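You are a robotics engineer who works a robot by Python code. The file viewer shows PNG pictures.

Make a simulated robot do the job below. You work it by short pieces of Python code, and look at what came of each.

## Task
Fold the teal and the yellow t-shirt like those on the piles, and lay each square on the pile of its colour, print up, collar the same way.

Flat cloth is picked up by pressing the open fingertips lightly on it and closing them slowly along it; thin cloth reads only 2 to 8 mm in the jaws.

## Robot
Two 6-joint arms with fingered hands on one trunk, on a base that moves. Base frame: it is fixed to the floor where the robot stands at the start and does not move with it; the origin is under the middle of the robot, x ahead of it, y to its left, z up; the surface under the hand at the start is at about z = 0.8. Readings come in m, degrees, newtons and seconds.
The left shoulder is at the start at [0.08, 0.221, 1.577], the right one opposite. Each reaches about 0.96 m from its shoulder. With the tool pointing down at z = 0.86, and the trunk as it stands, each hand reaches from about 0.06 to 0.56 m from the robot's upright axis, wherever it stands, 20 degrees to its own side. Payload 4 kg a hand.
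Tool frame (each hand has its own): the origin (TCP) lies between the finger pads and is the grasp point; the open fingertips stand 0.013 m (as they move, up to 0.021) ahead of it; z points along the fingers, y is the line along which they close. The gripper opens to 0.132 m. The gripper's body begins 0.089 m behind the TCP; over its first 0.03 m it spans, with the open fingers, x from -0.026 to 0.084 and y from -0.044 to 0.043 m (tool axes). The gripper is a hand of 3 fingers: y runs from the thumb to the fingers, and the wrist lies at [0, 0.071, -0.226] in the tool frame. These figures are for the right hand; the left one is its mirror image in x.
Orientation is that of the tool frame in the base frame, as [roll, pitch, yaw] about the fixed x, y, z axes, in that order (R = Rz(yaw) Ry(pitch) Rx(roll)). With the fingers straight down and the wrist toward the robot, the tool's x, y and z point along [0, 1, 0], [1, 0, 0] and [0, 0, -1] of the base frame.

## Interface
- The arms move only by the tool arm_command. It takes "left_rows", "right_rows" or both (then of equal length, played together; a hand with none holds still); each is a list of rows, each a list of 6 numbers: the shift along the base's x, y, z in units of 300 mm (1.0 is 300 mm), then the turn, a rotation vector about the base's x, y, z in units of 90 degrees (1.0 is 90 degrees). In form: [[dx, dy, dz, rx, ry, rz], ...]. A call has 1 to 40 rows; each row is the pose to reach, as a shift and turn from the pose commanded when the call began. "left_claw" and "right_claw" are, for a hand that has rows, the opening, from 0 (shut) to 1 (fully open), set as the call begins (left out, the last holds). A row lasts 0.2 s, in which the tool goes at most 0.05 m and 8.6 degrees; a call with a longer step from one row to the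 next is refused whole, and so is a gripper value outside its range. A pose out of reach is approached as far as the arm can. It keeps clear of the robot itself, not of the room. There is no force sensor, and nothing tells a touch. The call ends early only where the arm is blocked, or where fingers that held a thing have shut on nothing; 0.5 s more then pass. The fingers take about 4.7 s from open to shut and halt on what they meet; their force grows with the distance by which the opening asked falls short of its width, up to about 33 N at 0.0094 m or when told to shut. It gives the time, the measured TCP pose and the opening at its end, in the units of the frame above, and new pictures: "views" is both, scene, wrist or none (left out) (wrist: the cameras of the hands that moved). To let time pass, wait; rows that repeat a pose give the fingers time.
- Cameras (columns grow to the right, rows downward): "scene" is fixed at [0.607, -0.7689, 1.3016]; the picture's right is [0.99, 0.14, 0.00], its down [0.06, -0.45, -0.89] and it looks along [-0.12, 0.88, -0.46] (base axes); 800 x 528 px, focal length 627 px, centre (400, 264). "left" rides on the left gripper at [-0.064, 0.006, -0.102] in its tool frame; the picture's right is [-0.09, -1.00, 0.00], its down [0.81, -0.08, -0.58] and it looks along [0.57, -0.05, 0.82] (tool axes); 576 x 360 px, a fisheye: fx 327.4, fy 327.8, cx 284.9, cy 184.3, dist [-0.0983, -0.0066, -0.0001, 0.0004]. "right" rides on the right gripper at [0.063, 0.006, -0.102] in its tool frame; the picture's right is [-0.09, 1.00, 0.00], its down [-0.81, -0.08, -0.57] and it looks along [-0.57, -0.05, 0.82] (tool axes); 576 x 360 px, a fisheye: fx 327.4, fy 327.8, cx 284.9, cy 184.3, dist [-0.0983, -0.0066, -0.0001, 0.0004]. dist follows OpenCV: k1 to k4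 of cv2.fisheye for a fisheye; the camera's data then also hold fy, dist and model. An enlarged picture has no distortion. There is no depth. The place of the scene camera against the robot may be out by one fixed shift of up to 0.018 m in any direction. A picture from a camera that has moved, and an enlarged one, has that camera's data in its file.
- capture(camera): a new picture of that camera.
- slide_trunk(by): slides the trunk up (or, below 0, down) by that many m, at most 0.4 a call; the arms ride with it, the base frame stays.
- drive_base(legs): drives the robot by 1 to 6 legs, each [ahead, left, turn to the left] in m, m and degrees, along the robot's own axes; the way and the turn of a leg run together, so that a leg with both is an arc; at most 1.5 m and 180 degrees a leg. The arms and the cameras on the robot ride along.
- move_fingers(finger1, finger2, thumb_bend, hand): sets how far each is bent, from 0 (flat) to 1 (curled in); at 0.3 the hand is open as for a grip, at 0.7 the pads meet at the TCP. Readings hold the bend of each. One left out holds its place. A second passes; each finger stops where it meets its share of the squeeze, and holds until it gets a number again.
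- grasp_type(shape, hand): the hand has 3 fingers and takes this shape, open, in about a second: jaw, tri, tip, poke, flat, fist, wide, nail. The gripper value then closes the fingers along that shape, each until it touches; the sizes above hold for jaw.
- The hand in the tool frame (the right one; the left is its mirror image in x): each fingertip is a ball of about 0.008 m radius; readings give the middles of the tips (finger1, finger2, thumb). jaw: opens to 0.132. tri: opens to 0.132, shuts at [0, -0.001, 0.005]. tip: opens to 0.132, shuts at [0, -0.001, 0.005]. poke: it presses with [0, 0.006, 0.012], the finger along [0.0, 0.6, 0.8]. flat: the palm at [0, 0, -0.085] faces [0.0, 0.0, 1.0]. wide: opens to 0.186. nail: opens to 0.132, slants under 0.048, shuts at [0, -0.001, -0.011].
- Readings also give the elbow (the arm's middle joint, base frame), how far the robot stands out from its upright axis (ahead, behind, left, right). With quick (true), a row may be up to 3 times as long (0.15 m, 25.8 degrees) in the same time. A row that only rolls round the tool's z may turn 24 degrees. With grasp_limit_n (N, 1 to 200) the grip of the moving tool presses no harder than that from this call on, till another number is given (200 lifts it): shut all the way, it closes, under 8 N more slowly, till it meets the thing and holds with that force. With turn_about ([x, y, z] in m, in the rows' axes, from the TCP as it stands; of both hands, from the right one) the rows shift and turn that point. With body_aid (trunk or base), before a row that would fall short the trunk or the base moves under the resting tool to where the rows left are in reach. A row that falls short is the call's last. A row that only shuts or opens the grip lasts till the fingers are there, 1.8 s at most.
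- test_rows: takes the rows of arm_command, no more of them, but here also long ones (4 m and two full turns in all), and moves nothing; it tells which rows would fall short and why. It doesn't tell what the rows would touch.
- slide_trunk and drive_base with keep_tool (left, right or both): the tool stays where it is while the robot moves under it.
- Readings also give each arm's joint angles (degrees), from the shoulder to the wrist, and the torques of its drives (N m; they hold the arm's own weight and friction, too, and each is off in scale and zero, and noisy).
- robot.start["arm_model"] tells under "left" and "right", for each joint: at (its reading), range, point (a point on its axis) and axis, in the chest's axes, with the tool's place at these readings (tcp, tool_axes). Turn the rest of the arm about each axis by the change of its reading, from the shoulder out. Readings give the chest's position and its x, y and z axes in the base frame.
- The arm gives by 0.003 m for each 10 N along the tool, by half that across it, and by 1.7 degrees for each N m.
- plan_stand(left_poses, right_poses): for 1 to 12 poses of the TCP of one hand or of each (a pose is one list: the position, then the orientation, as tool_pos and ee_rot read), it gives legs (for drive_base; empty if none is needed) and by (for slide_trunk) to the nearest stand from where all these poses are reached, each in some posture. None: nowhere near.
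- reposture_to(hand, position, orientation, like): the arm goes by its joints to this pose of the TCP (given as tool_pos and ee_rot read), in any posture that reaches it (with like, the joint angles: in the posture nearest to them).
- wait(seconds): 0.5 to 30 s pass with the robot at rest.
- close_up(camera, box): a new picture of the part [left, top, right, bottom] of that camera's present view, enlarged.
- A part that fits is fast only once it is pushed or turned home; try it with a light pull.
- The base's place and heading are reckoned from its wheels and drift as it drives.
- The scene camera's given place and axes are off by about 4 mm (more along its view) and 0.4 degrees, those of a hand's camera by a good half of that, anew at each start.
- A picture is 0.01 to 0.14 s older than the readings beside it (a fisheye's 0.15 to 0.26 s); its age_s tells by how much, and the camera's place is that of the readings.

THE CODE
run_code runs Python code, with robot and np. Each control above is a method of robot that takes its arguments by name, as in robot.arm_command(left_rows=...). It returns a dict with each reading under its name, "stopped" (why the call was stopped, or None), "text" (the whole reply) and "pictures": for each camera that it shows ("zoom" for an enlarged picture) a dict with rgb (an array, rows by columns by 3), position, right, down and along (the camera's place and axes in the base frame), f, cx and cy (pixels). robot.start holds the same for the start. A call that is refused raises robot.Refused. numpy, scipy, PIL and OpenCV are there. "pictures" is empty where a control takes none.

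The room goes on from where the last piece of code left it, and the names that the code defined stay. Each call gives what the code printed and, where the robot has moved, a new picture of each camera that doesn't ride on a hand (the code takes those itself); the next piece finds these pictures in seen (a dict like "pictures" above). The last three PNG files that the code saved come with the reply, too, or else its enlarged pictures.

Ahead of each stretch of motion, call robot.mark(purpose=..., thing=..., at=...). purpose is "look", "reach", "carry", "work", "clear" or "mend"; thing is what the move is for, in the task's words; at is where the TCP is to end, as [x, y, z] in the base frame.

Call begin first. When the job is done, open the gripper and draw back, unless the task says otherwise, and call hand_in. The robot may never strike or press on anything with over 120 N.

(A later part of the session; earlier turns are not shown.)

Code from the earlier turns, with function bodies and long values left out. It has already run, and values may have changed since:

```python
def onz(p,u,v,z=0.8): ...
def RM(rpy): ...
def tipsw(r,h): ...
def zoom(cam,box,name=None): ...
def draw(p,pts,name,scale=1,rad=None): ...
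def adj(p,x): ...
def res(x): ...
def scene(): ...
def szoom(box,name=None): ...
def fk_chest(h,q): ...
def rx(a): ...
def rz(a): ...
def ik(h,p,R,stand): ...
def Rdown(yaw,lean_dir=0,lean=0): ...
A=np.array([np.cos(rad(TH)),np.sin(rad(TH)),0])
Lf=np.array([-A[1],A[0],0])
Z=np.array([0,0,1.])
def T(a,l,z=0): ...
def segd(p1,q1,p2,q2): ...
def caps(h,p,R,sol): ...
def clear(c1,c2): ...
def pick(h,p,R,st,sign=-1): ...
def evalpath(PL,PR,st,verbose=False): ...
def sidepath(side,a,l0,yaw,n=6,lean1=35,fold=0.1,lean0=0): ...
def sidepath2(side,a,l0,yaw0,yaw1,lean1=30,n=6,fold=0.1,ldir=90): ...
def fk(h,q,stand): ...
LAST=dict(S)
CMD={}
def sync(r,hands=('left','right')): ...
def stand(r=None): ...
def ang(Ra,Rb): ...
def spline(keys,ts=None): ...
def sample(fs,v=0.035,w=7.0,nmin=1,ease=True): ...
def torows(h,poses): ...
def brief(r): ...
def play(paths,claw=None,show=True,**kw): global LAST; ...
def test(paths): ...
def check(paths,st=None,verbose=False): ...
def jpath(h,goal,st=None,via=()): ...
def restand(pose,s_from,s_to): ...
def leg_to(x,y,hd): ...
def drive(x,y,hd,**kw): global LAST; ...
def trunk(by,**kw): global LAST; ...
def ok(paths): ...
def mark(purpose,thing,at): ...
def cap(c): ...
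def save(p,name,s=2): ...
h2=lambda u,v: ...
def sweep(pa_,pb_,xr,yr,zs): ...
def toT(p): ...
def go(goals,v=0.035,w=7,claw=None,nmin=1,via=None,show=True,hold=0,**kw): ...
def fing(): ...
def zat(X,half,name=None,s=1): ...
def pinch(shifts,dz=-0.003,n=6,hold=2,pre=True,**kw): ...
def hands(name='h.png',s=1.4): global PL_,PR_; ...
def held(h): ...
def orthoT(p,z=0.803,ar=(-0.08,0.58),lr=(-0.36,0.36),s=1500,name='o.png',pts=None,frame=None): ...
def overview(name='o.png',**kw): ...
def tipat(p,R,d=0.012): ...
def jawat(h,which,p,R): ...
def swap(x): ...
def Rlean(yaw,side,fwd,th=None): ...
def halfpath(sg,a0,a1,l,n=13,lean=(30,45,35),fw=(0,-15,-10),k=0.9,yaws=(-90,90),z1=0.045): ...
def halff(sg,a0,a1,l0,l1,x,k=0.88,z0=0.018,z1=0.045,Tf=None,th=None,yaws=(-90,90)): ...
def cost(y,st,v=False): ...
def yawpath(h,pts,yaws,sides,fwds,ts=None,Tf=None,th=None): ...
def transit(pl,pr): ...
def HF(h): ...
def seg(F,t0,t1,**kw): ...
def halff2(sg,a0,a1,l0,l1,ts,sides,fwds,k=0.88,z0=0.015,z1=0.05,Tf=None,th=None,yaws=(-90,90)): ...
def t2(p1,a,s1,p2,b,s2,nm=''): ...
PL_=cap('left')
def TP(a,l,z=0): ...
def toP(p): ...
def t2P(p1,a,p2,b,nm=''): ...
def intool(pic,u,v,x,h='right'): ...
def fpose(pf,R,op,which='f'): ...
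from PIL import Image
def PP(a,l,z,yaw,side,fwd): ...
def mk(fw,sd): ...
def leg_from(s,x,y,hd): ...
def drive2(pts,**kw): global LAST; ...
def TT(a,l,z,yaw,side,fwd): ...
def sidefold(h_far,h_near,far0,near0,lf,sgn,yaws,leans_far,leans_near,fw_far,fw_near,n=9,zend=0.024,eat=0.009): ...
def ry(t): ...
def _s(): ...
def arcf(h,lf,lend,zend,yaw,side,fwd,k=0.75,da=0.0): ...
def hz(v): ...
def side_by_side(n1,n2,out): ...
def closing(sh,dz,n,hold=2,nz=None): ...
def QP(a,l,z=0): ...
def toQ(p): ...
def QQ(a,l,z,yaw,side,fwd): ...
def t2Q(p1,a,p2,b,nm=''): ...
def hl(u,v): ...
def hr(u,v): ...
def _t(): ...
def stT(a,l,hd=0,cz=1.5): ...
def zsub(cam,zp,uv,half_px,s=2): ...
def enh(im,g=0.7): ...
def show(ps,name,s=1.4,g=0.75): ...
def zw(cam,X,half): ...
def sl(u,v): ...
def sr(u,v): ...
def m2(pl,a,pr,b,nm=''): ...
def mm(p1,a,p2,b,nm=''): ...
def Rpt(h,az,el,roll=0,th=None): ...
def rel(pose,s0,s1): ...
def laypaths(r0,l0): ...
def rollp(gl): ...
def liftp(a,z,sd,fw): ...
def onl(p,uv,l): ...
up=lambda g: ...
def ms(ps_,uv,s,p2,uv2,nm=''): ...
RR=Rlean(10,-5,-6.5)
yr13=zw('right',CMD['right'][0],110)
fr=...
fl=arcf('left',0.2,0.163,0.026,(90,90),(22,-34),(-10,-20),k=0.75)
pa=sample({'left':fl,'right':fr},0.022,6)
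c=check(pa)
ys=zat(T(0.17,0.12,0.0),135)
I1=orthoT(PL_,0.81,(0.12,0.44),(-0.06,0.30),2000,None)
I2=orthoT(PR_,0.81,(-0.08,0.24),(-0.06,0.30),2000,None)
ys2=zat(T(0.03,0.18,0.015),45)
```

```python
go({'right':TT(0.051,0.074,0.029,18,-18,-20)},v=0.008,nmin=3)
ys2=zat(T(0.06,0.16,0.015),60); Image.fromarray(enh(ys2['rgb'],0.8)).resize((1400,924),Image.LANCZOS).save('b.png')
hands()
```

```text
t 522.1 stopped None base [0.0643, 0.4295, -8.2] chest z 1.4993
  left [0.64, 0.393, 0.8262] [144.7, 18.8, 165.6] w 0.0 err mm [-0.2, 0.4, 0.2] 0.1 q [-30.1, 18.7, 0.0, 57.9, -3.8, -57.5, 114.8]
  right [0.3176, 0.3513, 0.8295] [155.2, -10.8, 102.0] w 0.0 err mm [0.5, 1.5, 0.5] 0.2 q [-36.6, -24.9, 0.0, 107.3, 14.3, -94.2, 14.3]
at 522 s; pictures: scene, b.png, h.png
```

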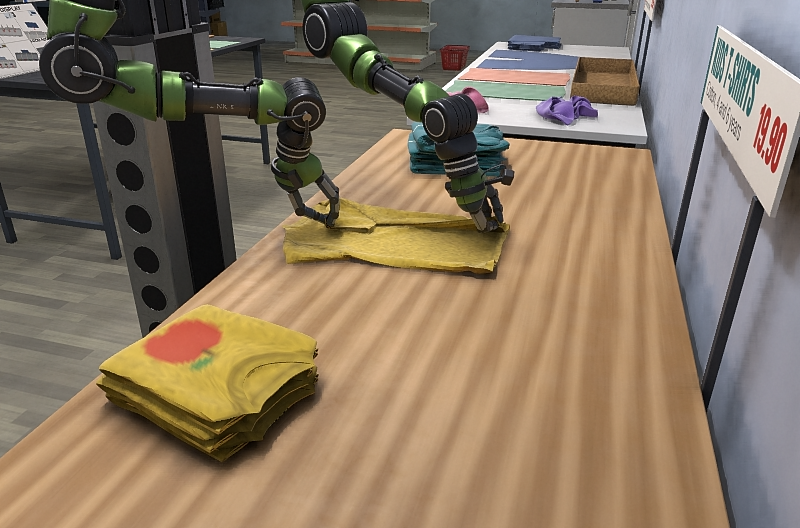

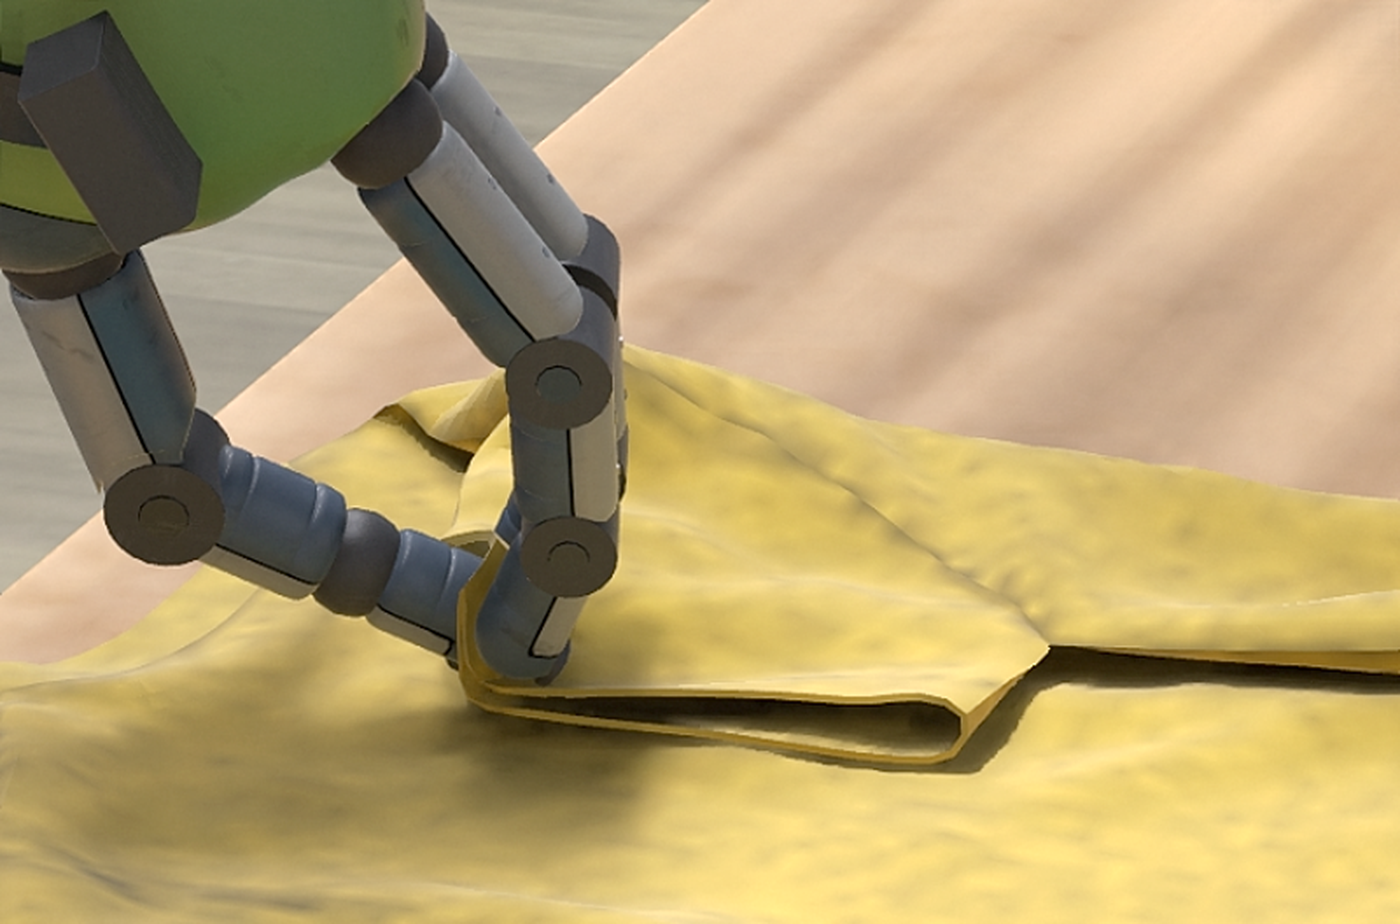

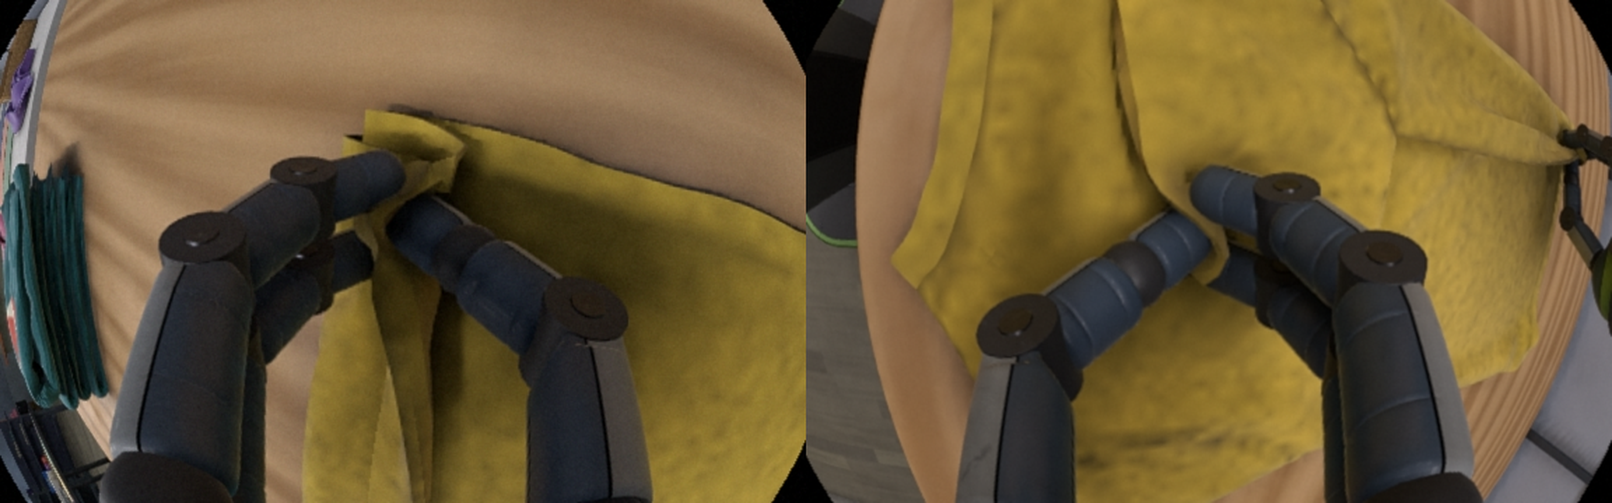

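```python
def _t():
    pl,Rl=CMD['left']; pr,Rr=CMD['right']
    rel={'right':[(pr-A*0.003*i-Lf*0.001*i+Z*0.001*i*i,Rr) for i in (1,2,3,4)],'left':[(pl-Lf*0.004*i+Z*0.0008*i*i,Rl) for i in (1,2,3,4)]}
    a=rel['left'][-1][0]; b=rel['right'][-1][0]
    fl=yawpath('left',[a,a-Lf*0.008+Z*0.035,T(0.28,0.18,0.14),T(0.12,0.15,0.15)],[90,90,88,85],[-34,-24,4,10],[-20,-20,-16,-14],ts=[0,0.18,0.6,1])
    fr=yawpath('right',[b,b+Z*0.04+A*0.008,T(0.15,0.0,0.13),T(0.31,-0.04,0.12)],[18,10,-40,-80],[-18,-18,-18,-16],[-20,-22,-22,-14],ts=[0,0.15,0.58,1])
    pa=sample({'left':fl,'right':fr},0.04,7)
    return {h:rel[h]+pa[h] for h in pa}
pa=_t(); c=check(pa); print(len(pa['left']),c); assert c[0]>2 and c[1]>0.025 and ok(pa)
mark('reach','yellow t-shirt: right sleeve and hem corner',T(0.37,-0.01,0.015))
play(pa,claw={'left':0.034,'right':0.032})
hands(); ys=zat(T(0.17,0.12,0.0),135); Image.fromarray(enh(ys['rgb'],0.8)).resize((1600,1056),Image.LANCZOS).save('a.png')
I1=orthoT(PL_,0.81,(-0.08,0.24),(-0.10,0.26),2000,None); I2=orthoT(PR_,0.81,(0.12,0.44),(-0.10,0.26),2000,None)
Image.fromarray(np.hstack([np.array(I1),np.array(I2)])).save('b.png')
```

```text
20 (np.float64(7.2), np.float64(0.083), np.float64(8.3))
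t 526.6 stopped None base [0.0643, 0.4295, -8.2] chest z 1.4993
  left [0.3959, 0.416, 0.9509] [-171.0, 15.0, 168.0] w 0.035 err mm [-0.4, 0.9, 0.9] 0.3 q [-21.9, -25.3, 0.0, 123.6, 44.1, -72.4, 97.5]
  right [0.5571, 0.201, 0.9201] [-166.1, -16.3, -0.5] w 0.0331 err mm [0.2, 1.4, 0.1] 0.3 q [9.4, 3.9, 0.0, 90.3, 55.8, -97.0, 70.2]
at 527 s; pictures: scene, h.png, a.png, b.png
```

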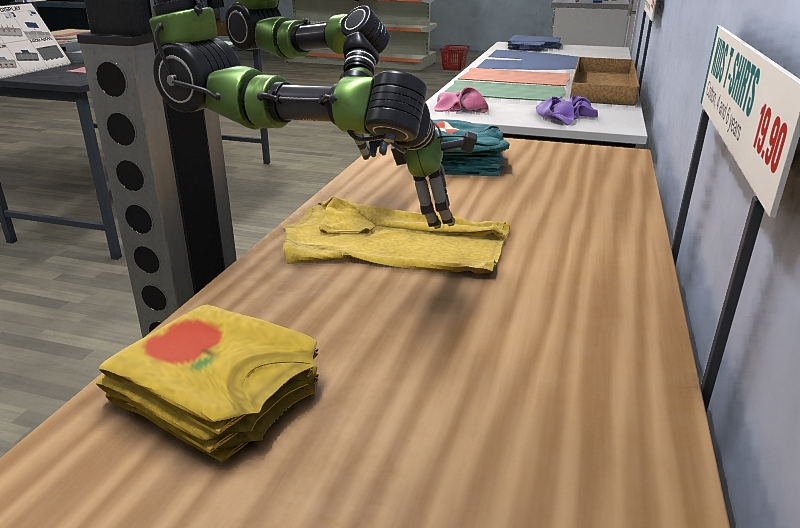

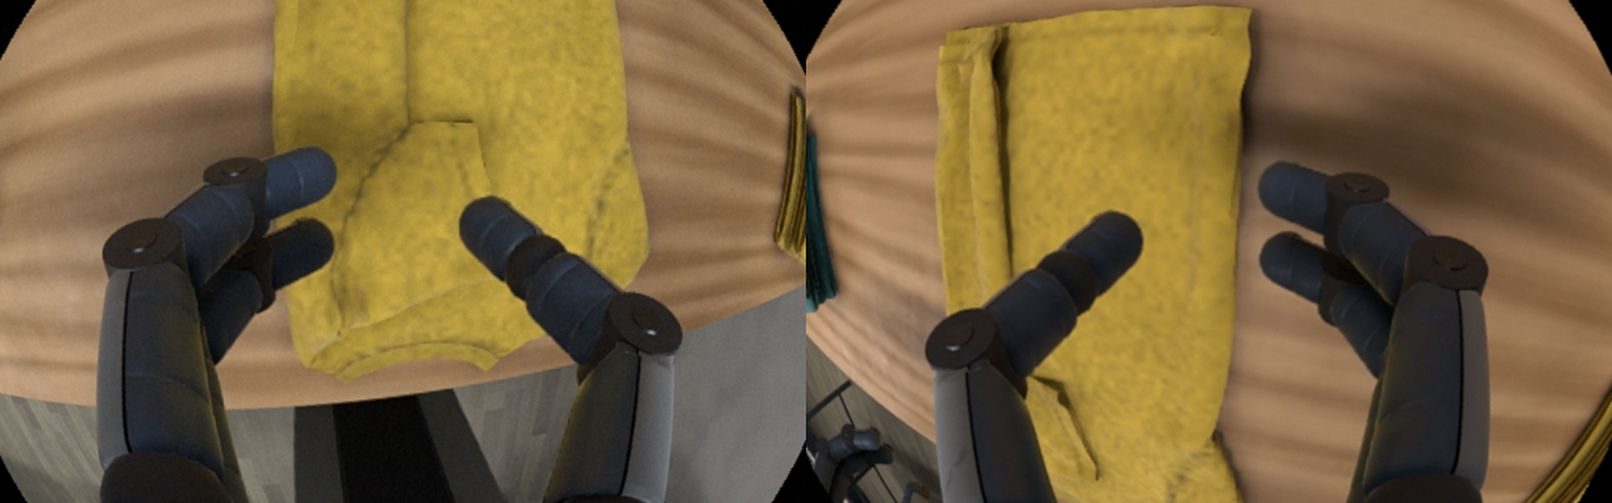

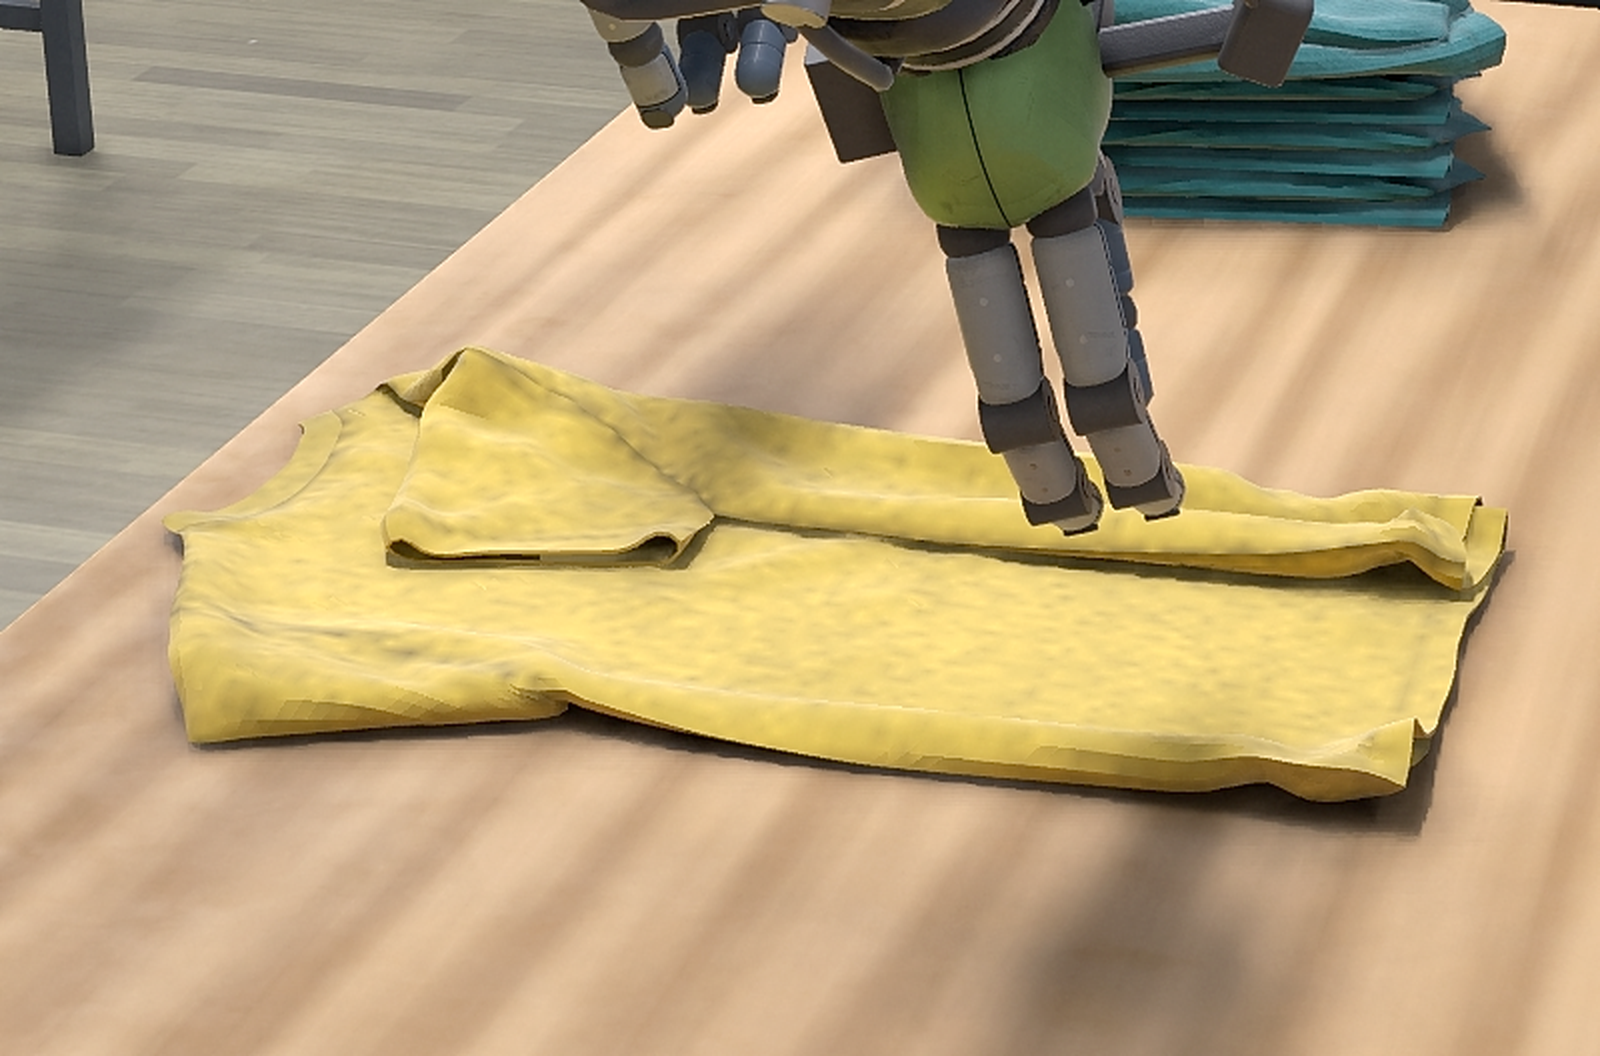

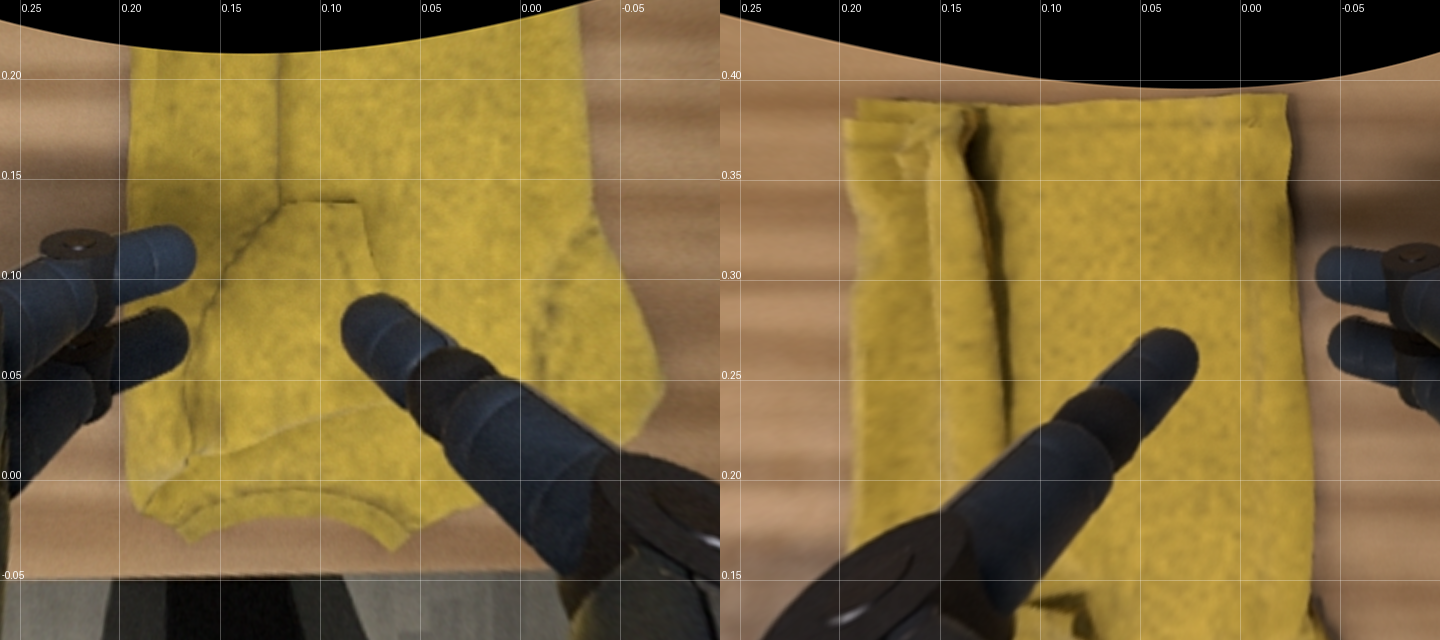

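```python
gr=TT(0.364,-0.016,0.055,-90,-10,-8); gl=TT(0.058,-0.045,0.07,88,-2,-6)
pa=sample({'left':spline([CMD['left'],TT(0.085,0.05,0.125,86,4,-10),gl]),'right':spline([CMD['right'],gr])},0.035,7)
c=check(pa); print(c); assert c[0]>2 and c[1]>0.03 and ok(pa)
play(pa,claw={'left':0.034,'right':0.024})
yl14=zw('left',T(0.065,-0.045,0.01),130); yr14=zw('right',T(0.365,-0.02,0.012),100); show([yl14,yr14],'a.png')
ys2=zat(T(0.07,-0.05,0.01),50); Image.fromarray(enh(ys2['rgb'],0.8)).resize((1400,924),Image.LANCZOS).save('b.png')
ys3=zat(T(0.36,-0.02,0.015),40); Image.fromarray(enh(ys3['rgb'],0.8)).resize((1400,924),Image.LANCZOS).save('c.png')
```

```text
(np.float64(19.3), np.float64(0.019), np.float64(8.8))
Traceback (most recent call last):
  File "code257", line 3, in <module>
    c=check(pa); print(c); assert c[0]>2 and c[1]>0.03 and ok(pa)
                                  ^^^^^^^^^^^^^^^^^^^^^^^^^^^^^^^
AssertionError
at 527 s; pictures: none, as the robot has not moved
```

```python
st=stand()
def ev(gl,gr): return tuple(map(float,evalpath([gl],[gr],st)[:2]))
for sdl in (2,8,14):
    print('hover',sdl,ev(TT(0.058,-0.04,0.06,88,sdl,-6),TT(0.364,-0.016,0.055,-90,-12,-8)),ev(TT(0.058,-0.04,0.06,88,sdl,-6),TT(0.366,-0.016,0.0135,-90,-3,-5)))
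for sdl,fw in ((-12,-2),(-8,-2),(-8,-8)):
    print('pinch',sdl,fw,[ev(TT(0.058,-0.057,0.017,88,sdl,fw),TT(0.366,-0.01,0.025,-90,sr_,fr_)) for sr_,fr_ in ((-22,-10),(-28,-10),(-22,-3))])
```

```text
hover 2 (32.8, 0.043) (32.8, 0.037)
hover 8 (33.0, 0.06) (38.4, 0.056)
hover 14 (33.0, 0.073) (33.7, 0.069)
pinch -12 -2 [(25.4, 0.014), (25.4, 0.027), (25.4, 0.029)]
pinch -8 -2 [(28.1, 0.028), (28.1, 0.04), (28.1, 0.041)]
pinch -8 -8 [(24.7, 0.029), (24.7, 0.041), (24.7, 0.045)]
at 527 s; pictures: none, as the robot has not moved
```

```python
gr=TT(0.364,-0.016,0.055,-90,-12,-8); gl=TT(0.058,-0.04,0.06,88,6,-6)
pa=sample({'left':spline([CMD['left'],TT(0.085,0.05,0.12,86,9,-10),gl]),'right':spline([CMD['right'],gr])},0.035,7)
c=check(pa); print(c); assert c[0]>2 and c[1]>0.03 and ok(pa)
play(pa,claw={'left':0.034,'right':0.024})
yl14=zw('left',T(0.065,-0.045,0.01),130); yr14=zw('right',T(0.365,-0.02,0.012),100); show([yl14,yr14],'a.png')
ys2=zat(T(0.07,-0.05,0.01),50); Image.fromarray(enh(ys2['rgb'],0.8)).resize((1400,924),Image.LANCZOS).save('b.png')
ys3=zat(T(0.36,-0.02,0.015),40); Image.fromarray(enh(ys3['rgb'],0.8)).resize((1400,924),Image.LANCZOS).save('c.png')
```

```text
(np.float64(19.2), np.float64(0.054), np.float64(7.4))
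t 528.8 stopped None base [0.0643, 0.4295, -8.2] chest z 1.4993
  left [0.3073, 0.2361, 0.8598] [-174.4, 6.3, 170.0] w 0.035 err mm [-0.3, 0.1, -0.2] 0.2 q [-59.8, -7.1, 0.0, 95.8, 24.7, -48.4, 135.7]
  right [0.6137, 0.2165, 0.8553] [-167.7, -7.7, -9.3] w 0.0236 err mm [-0.1, 0.9, 0.3] 0.4 q [3.7, 14.8, 0.0, 66.9, 53.2, -82.4, 75.5]
at 529 s; pictures: scene, a.png, b.png, c.png
```

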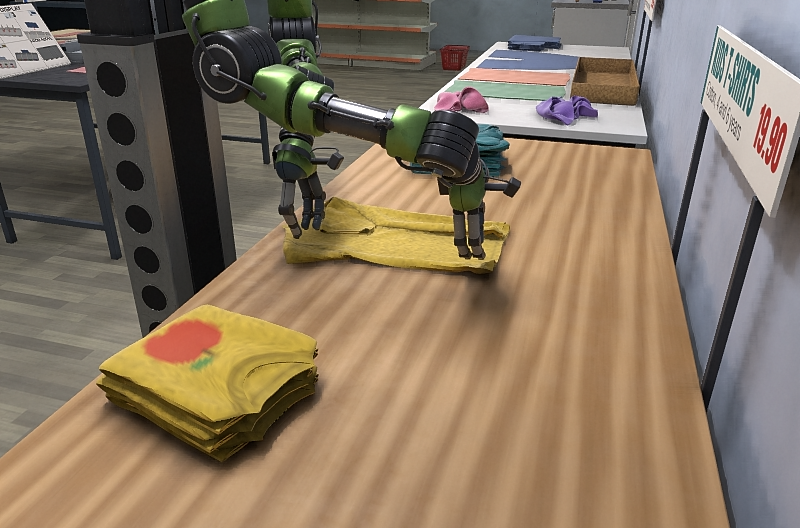

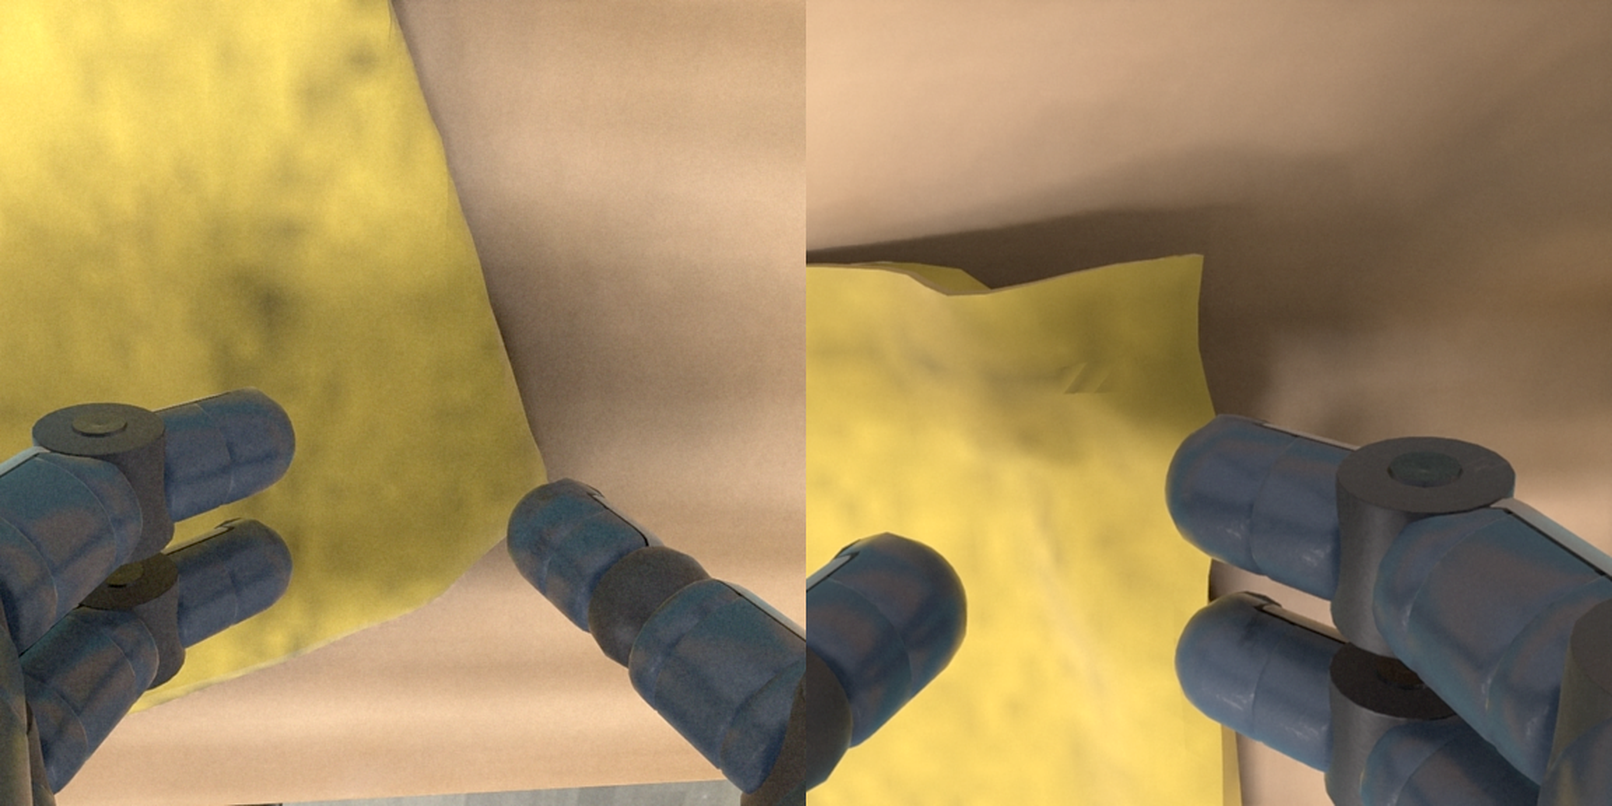

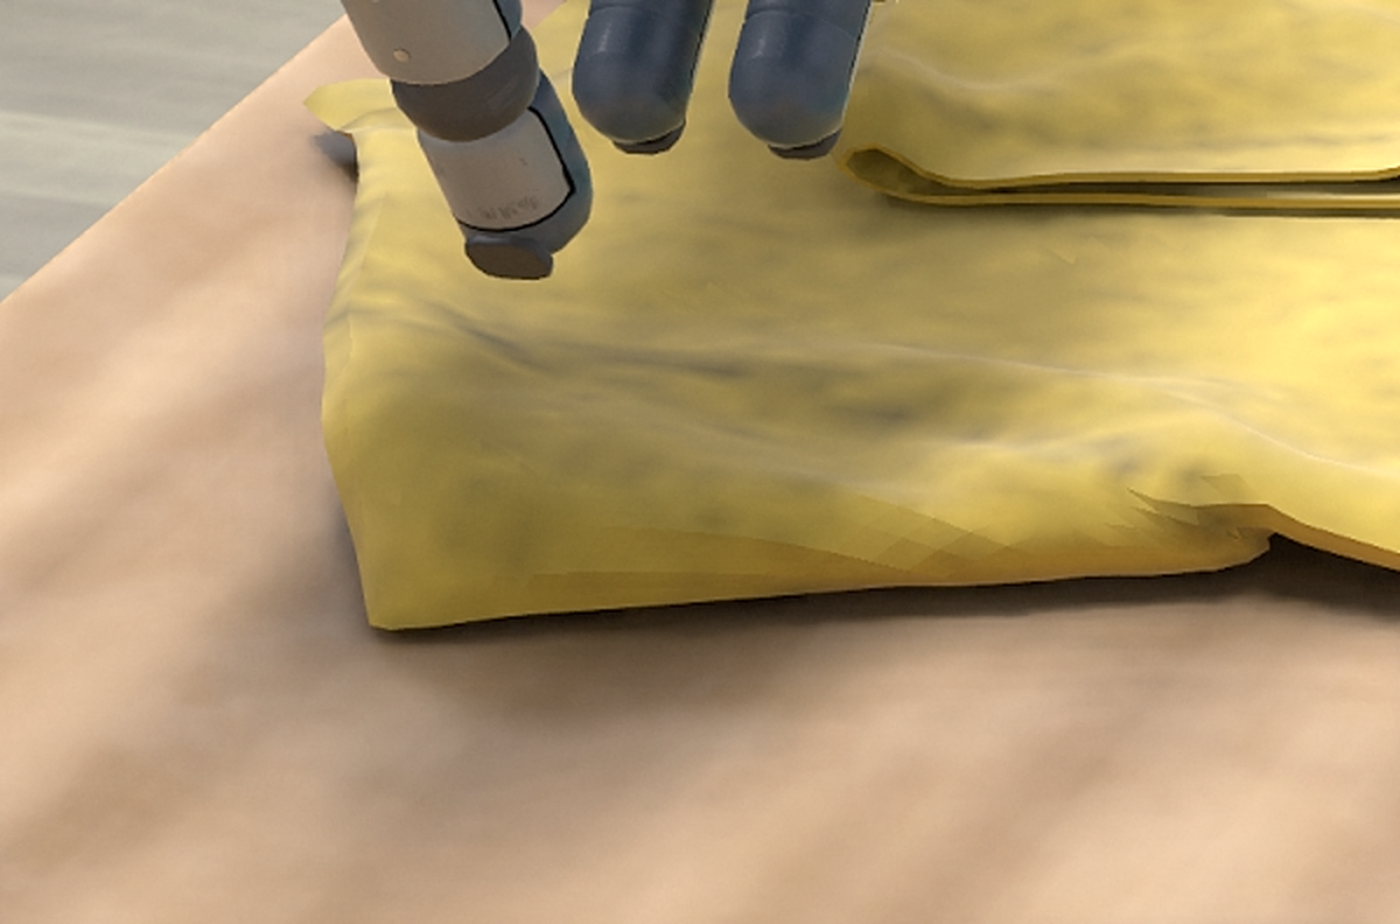

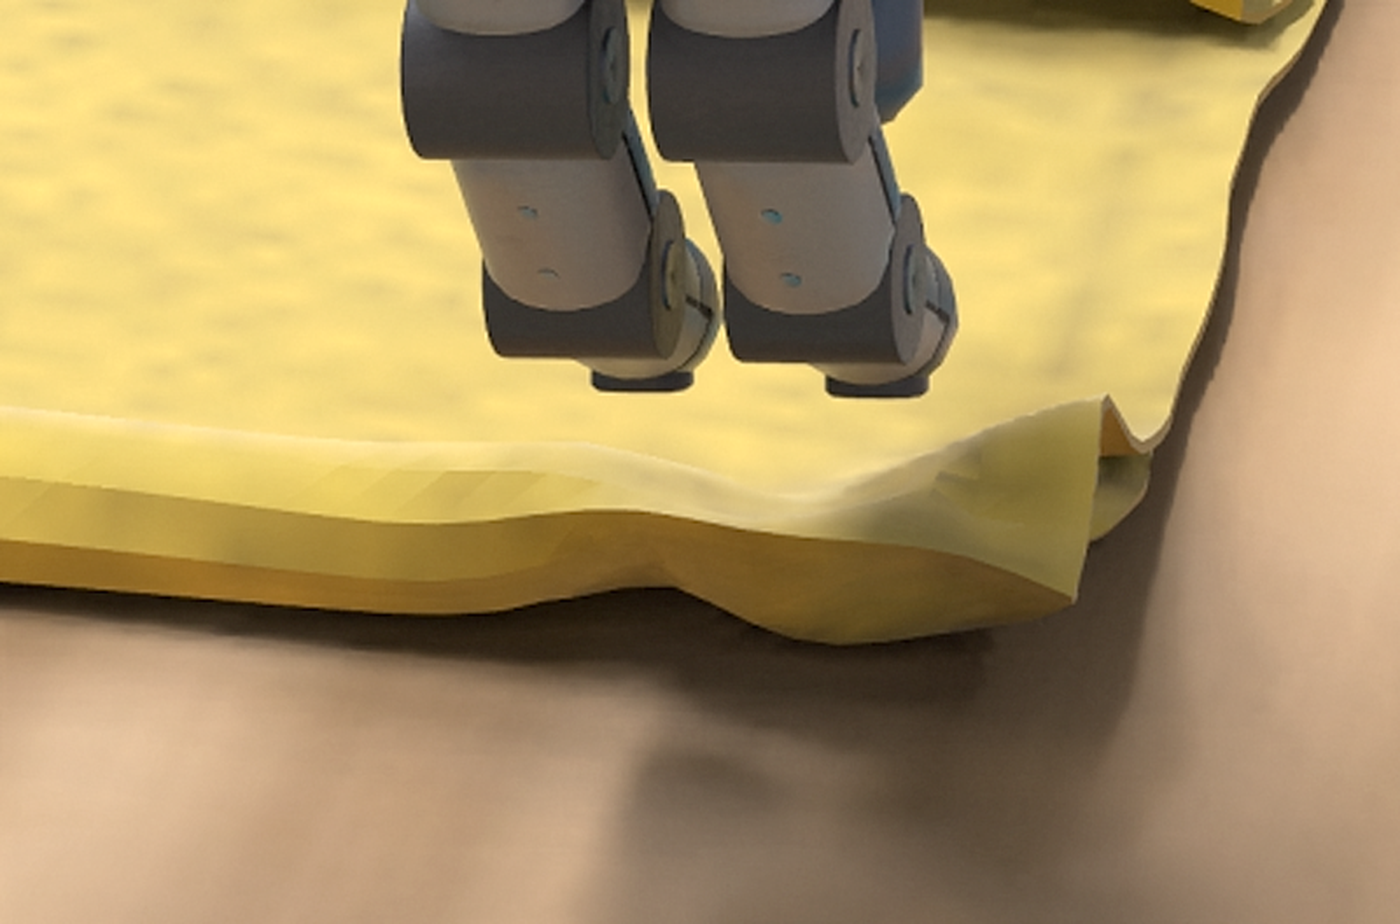

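```python
ms(ys3,(1075,600),1.75,yr14,sr(1202,255),'hem corner')
for uv,z in [((1202,255),0.012),((1213,410),0.016),((1215,580),0.016),((1238,780),0.008)]: print('R',uv,toT(onz(yr14,*sr(*uv),0.8+z)))
ms(ys2,(378,628),1.75,yl14,sl(547,480),'sleeve corner')
for uv,z in [((547,478),0.005),((500,335),0.006),((440,140),0.008),((437,597),0.012),((135,712),0.008)]: print('L',uv,toT(onz(yl14,*sl(*uv),0.8+z)))
sv=dict(CMD)
CMD['left']=TT(0.062,-0.04,0.016,88,-9,-3); CMD['right']=TT(0.366,-0.006,0.025,-90,-28,-5)
for le,re_,rf_ in ((38,34,-20),(38,28,-16),(44,30,-20)):
    fs={'left':arcf('left',0.025,0.086,0.036,(88,88),(-9,le),(-3,-8),da=0.0),'right':arcf('right',0.029,0.058,0.026,(-90,-90),(-28,re_),(-5,rf_),k=0.75)}
    print(check(sample(fs,0.025,6)))
CMD.update(sv)
```

```text
hem corner [ 0.3946 -0.0231  0.0081] [0.0034 0.0034]
R (1202, 255) [ 0.3916 -0.0237  0.012 ]
R (1213, 410) [ 0.3725 -0.0251  0.016 ]
R (1215, 580) [ 0.3477 -0.0248  0.016 ]
R (1238, 780) [ 0.308  -0.0267  0.008 ]
sleeve corner [ 0.0412 -0.0829 -0.0023] [0.003 0.003]
L (547, 478) [ 0.0476 -0.0794  0.005 ]
L (500, 335) [ 0.0788 -0.0647  0.006 ]
L (440, 140) [ 0.1126 -0.0494  0.008 ]
L (437, 597) [ 0.0208 -0.0551  0.012 ]
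L (135, 712) [-0.0135  0.0171  0.008 ]
(np.float64(29.8), np.float64(0.051), np.float64(11.5))
(np.float64(29.9), np.float64(0.052), np.float64(12.5))
(np.float64(30.1), np.float64(0.052), np.float64(13.5))
at 529 s; pictures: none, as the robot has not moved
```

```python
RR=Rlean(-90,-4,-4); gr=fpose(T(0.369,-0.0375,0.0088),RR,0.024)
go({'right':gr},via={'right':[(gr[0]+0.022*Z,Rlean(-90,-6,-5))]},v=0.018,show=False)
print([toT(x) for x in tipsw(LAST,'right')])
closing({'right':0.010*Lf},-0.001,6,hold=1,nz=2)
print(held('right'))
RL=Rlean(88,-11,-2); gl=fpose(T(0.061,-0.0865,0.0085),RL,0.034,'t'); gr2=(CMD['right'][0]+0.011*Z-0.003*Lf,Rlean(-90,-30,-5))
pa=sample({'right':spline([CMD['right'],gr2,gr2],[0,0.55,1]),'left':spline([CMD['left'],(gl[0]+0.025*Z,Rlean(88,-6,-3)),(gl[0]-0.001*Z,RL)],[0,0.6,1])},0.016,6)
c=check(pa); print(c); assert c[0]>2 and c[1]>0.025 and ok(pa)
play(pa,show=False); print([toT(x) for x in tipsw(LAST,'left')],held('right'))
closing({'left':0.017*Lf},-0.0015,6,hold=2,nz=2)
print(held('left'),held('right'))
yl14=zw('left',CMD['left'][0],120); yr14=zw('right',CMD['right'][0],110); show([yl14,yr14],'a.png')
```

```text
[array([ 0.3803, -0.0367,  0.0108]), array([ 0.3573, -0.0352,  0.0095]), array([0.3684, 0.0039, 0.0142])]
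t 532.0 stopped None base [0.0643, 0.4295, -8.2] chest z 1.4992
  left [0.3072, 0.2368, 0.8605] [-174.3, 6.2, 169.9] w 0.035 err mm [-0.4, 0.8, 0.5] 0.1 q [-59.7, -7.2, 0.0, 96.0, 24.8, -48.5, 135.7]
  right [0.6201, 0.2245, 0.8154] [-175.7, -4.1, -8.5] w 0.0 err mm [0.6, 1.6, 1.2] 0.3 q [-0.9, 19.7, 0.0, 55.5, 46.0, -75.8, 77.2]
0.0108
(np.float64(18.4), np.float64(0.044), np.float64(6.9))
[array([ 0.0738, -0.0381,  0.0189]), array([ 0.0496, -0.0379,  0.0182]), array([ 0.0607, -0.0875,  0.0112])] 0.0108
t 536.6 stopped None base [0.0643, 0.4296, -8.2] chest z 1.4993
  left [0.3108, 0.2305, 0.8172] [168.9, 1.7, 169.6] w 0.0 err mm [0.3, -0.3, 2.3] 0.1 q [-62.5, 4.7, 0.0, 78.8, 14.6, -58.0, 145.1]
  right [0.6194, 0.2211, 0.8256] [-149.6, -4.7, -9.6] w 0.0 err mm [0.3, 1.1, 0.4] 0.3 q [9.7, 28.3, 0.0, 32.2, 69.7, -86.1, 55.0]
0.015 0.0108
at 537 s; pictures: scene, a.png
```

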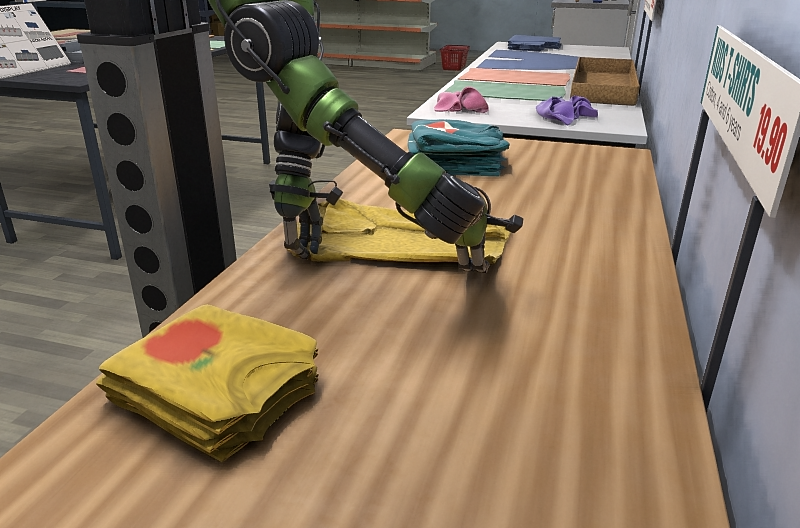

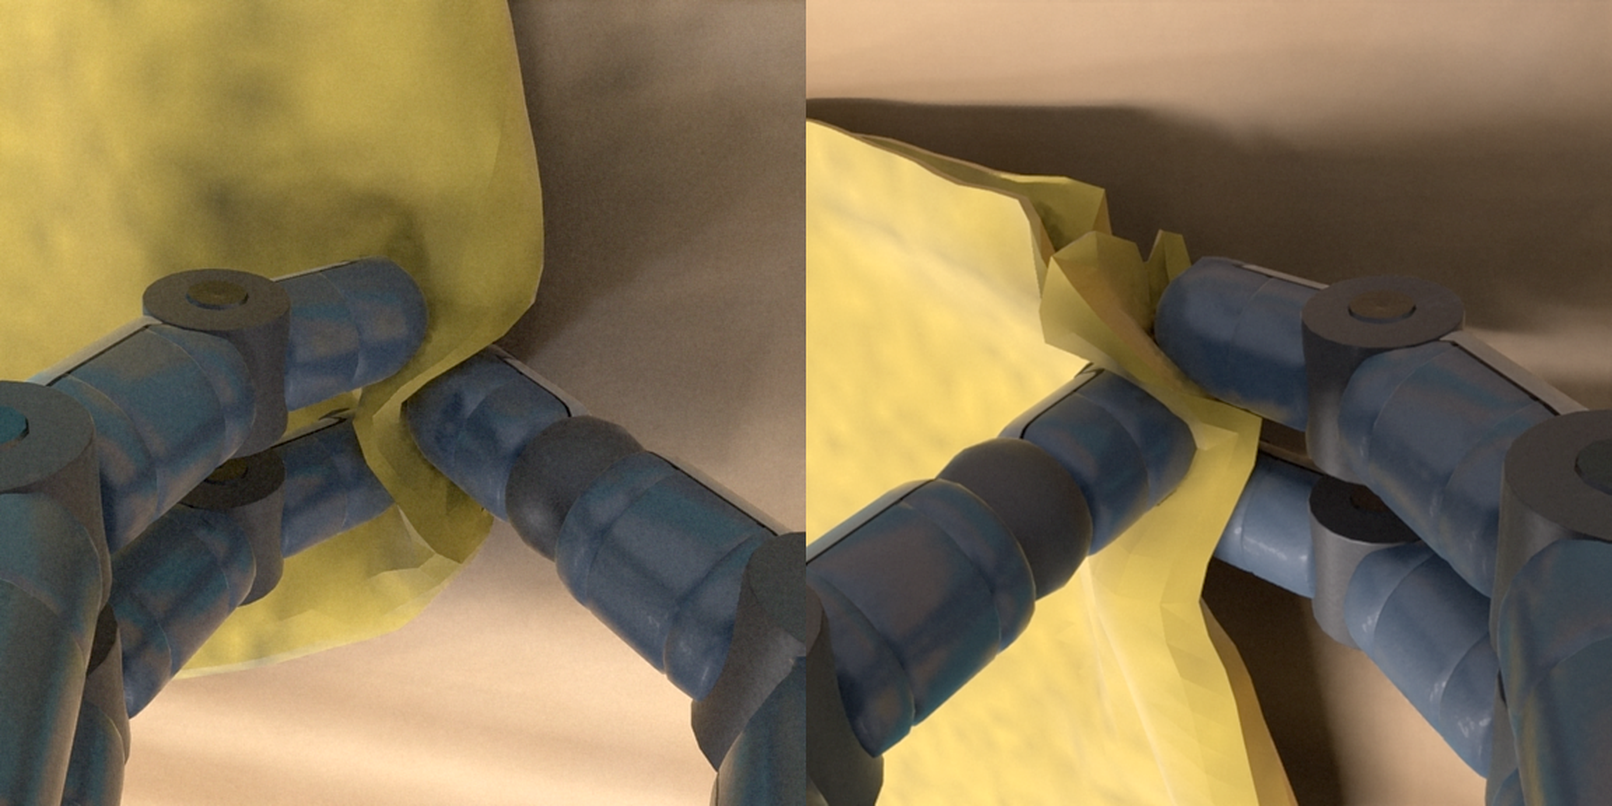

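```python
print(toT(CMD['left'][0]),toT(CMD['right'][0]))
fs={'left':arcf('left',0.025,0.089,0.037,(88,88),(-11,38),(-2,-8),k=0.72,da=-0.003),'right':arcf('right',0.028,0.057,0.026,(-90,-90),(-30,32),(-5,-20),k=0.75)}
pa=sample(fs,0.025,6); c=check(pa); print(len(pa['left']),c); assert c[0]>2 and c[1]>0.025 and ok(pa)
mark('work','yellow t-shirt: fold the right side in',pa['left'][-1][0])
play(pa); print(held('left'),held('right'))
hands(); ys=zat(T(0.17,0.08,0.0),135); Image.fromarray(enh(ys['rgb'],0.8)).resize((1600,1056),Image.LANCZOS).save('a.png')
I1=orthoT(PL_,0.81,(-0.08,0.24),(-0.08,0.24),2000,None); I2=orthoT(PR_,0.81,(0.12,0.44),(-0.08,0.24),2000,None); I3=orthoT(ys,0.806,(-0.08,0.44),(-0.08,0.24),1231,None)
Image.fromarray(np.hstack([np.array(I1),np.array(I2),np.array(I3)[:640]])).save('b.png')
```

```text
[ 0.0617 -0.0448  0.0149] [ 0.3686 -0.0109  0.0252]
12 (np.float64(28.4), np.float64(0.045), np.float64(12.0))
t 540.4 stopped None base [0.0643, 0.4295, -8.2] chest z 1.4993
  left [0.3265, 0.3642, 0.8372] [-142.2, 8.7, 173.1] w 0.0 err mm [-0.4, 0.6, 0.2] 0.5 q [-19.5, -24.9, 0.0, 91.3, 87.4, -64.5, 60.4]
  right [0.6289, 0.2885, 0.8264] [147.1, -19.1, -3.0] w 0.0 err mm [-0.0, 1.3, 0.4] 0.5 q [-27.2, 16.8, 0.0, 61.1, -0.4, -57.5, 110.7]
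0.0129 0.0108
at 540 s; pictures: scene, h.png, a.png, b.png
```

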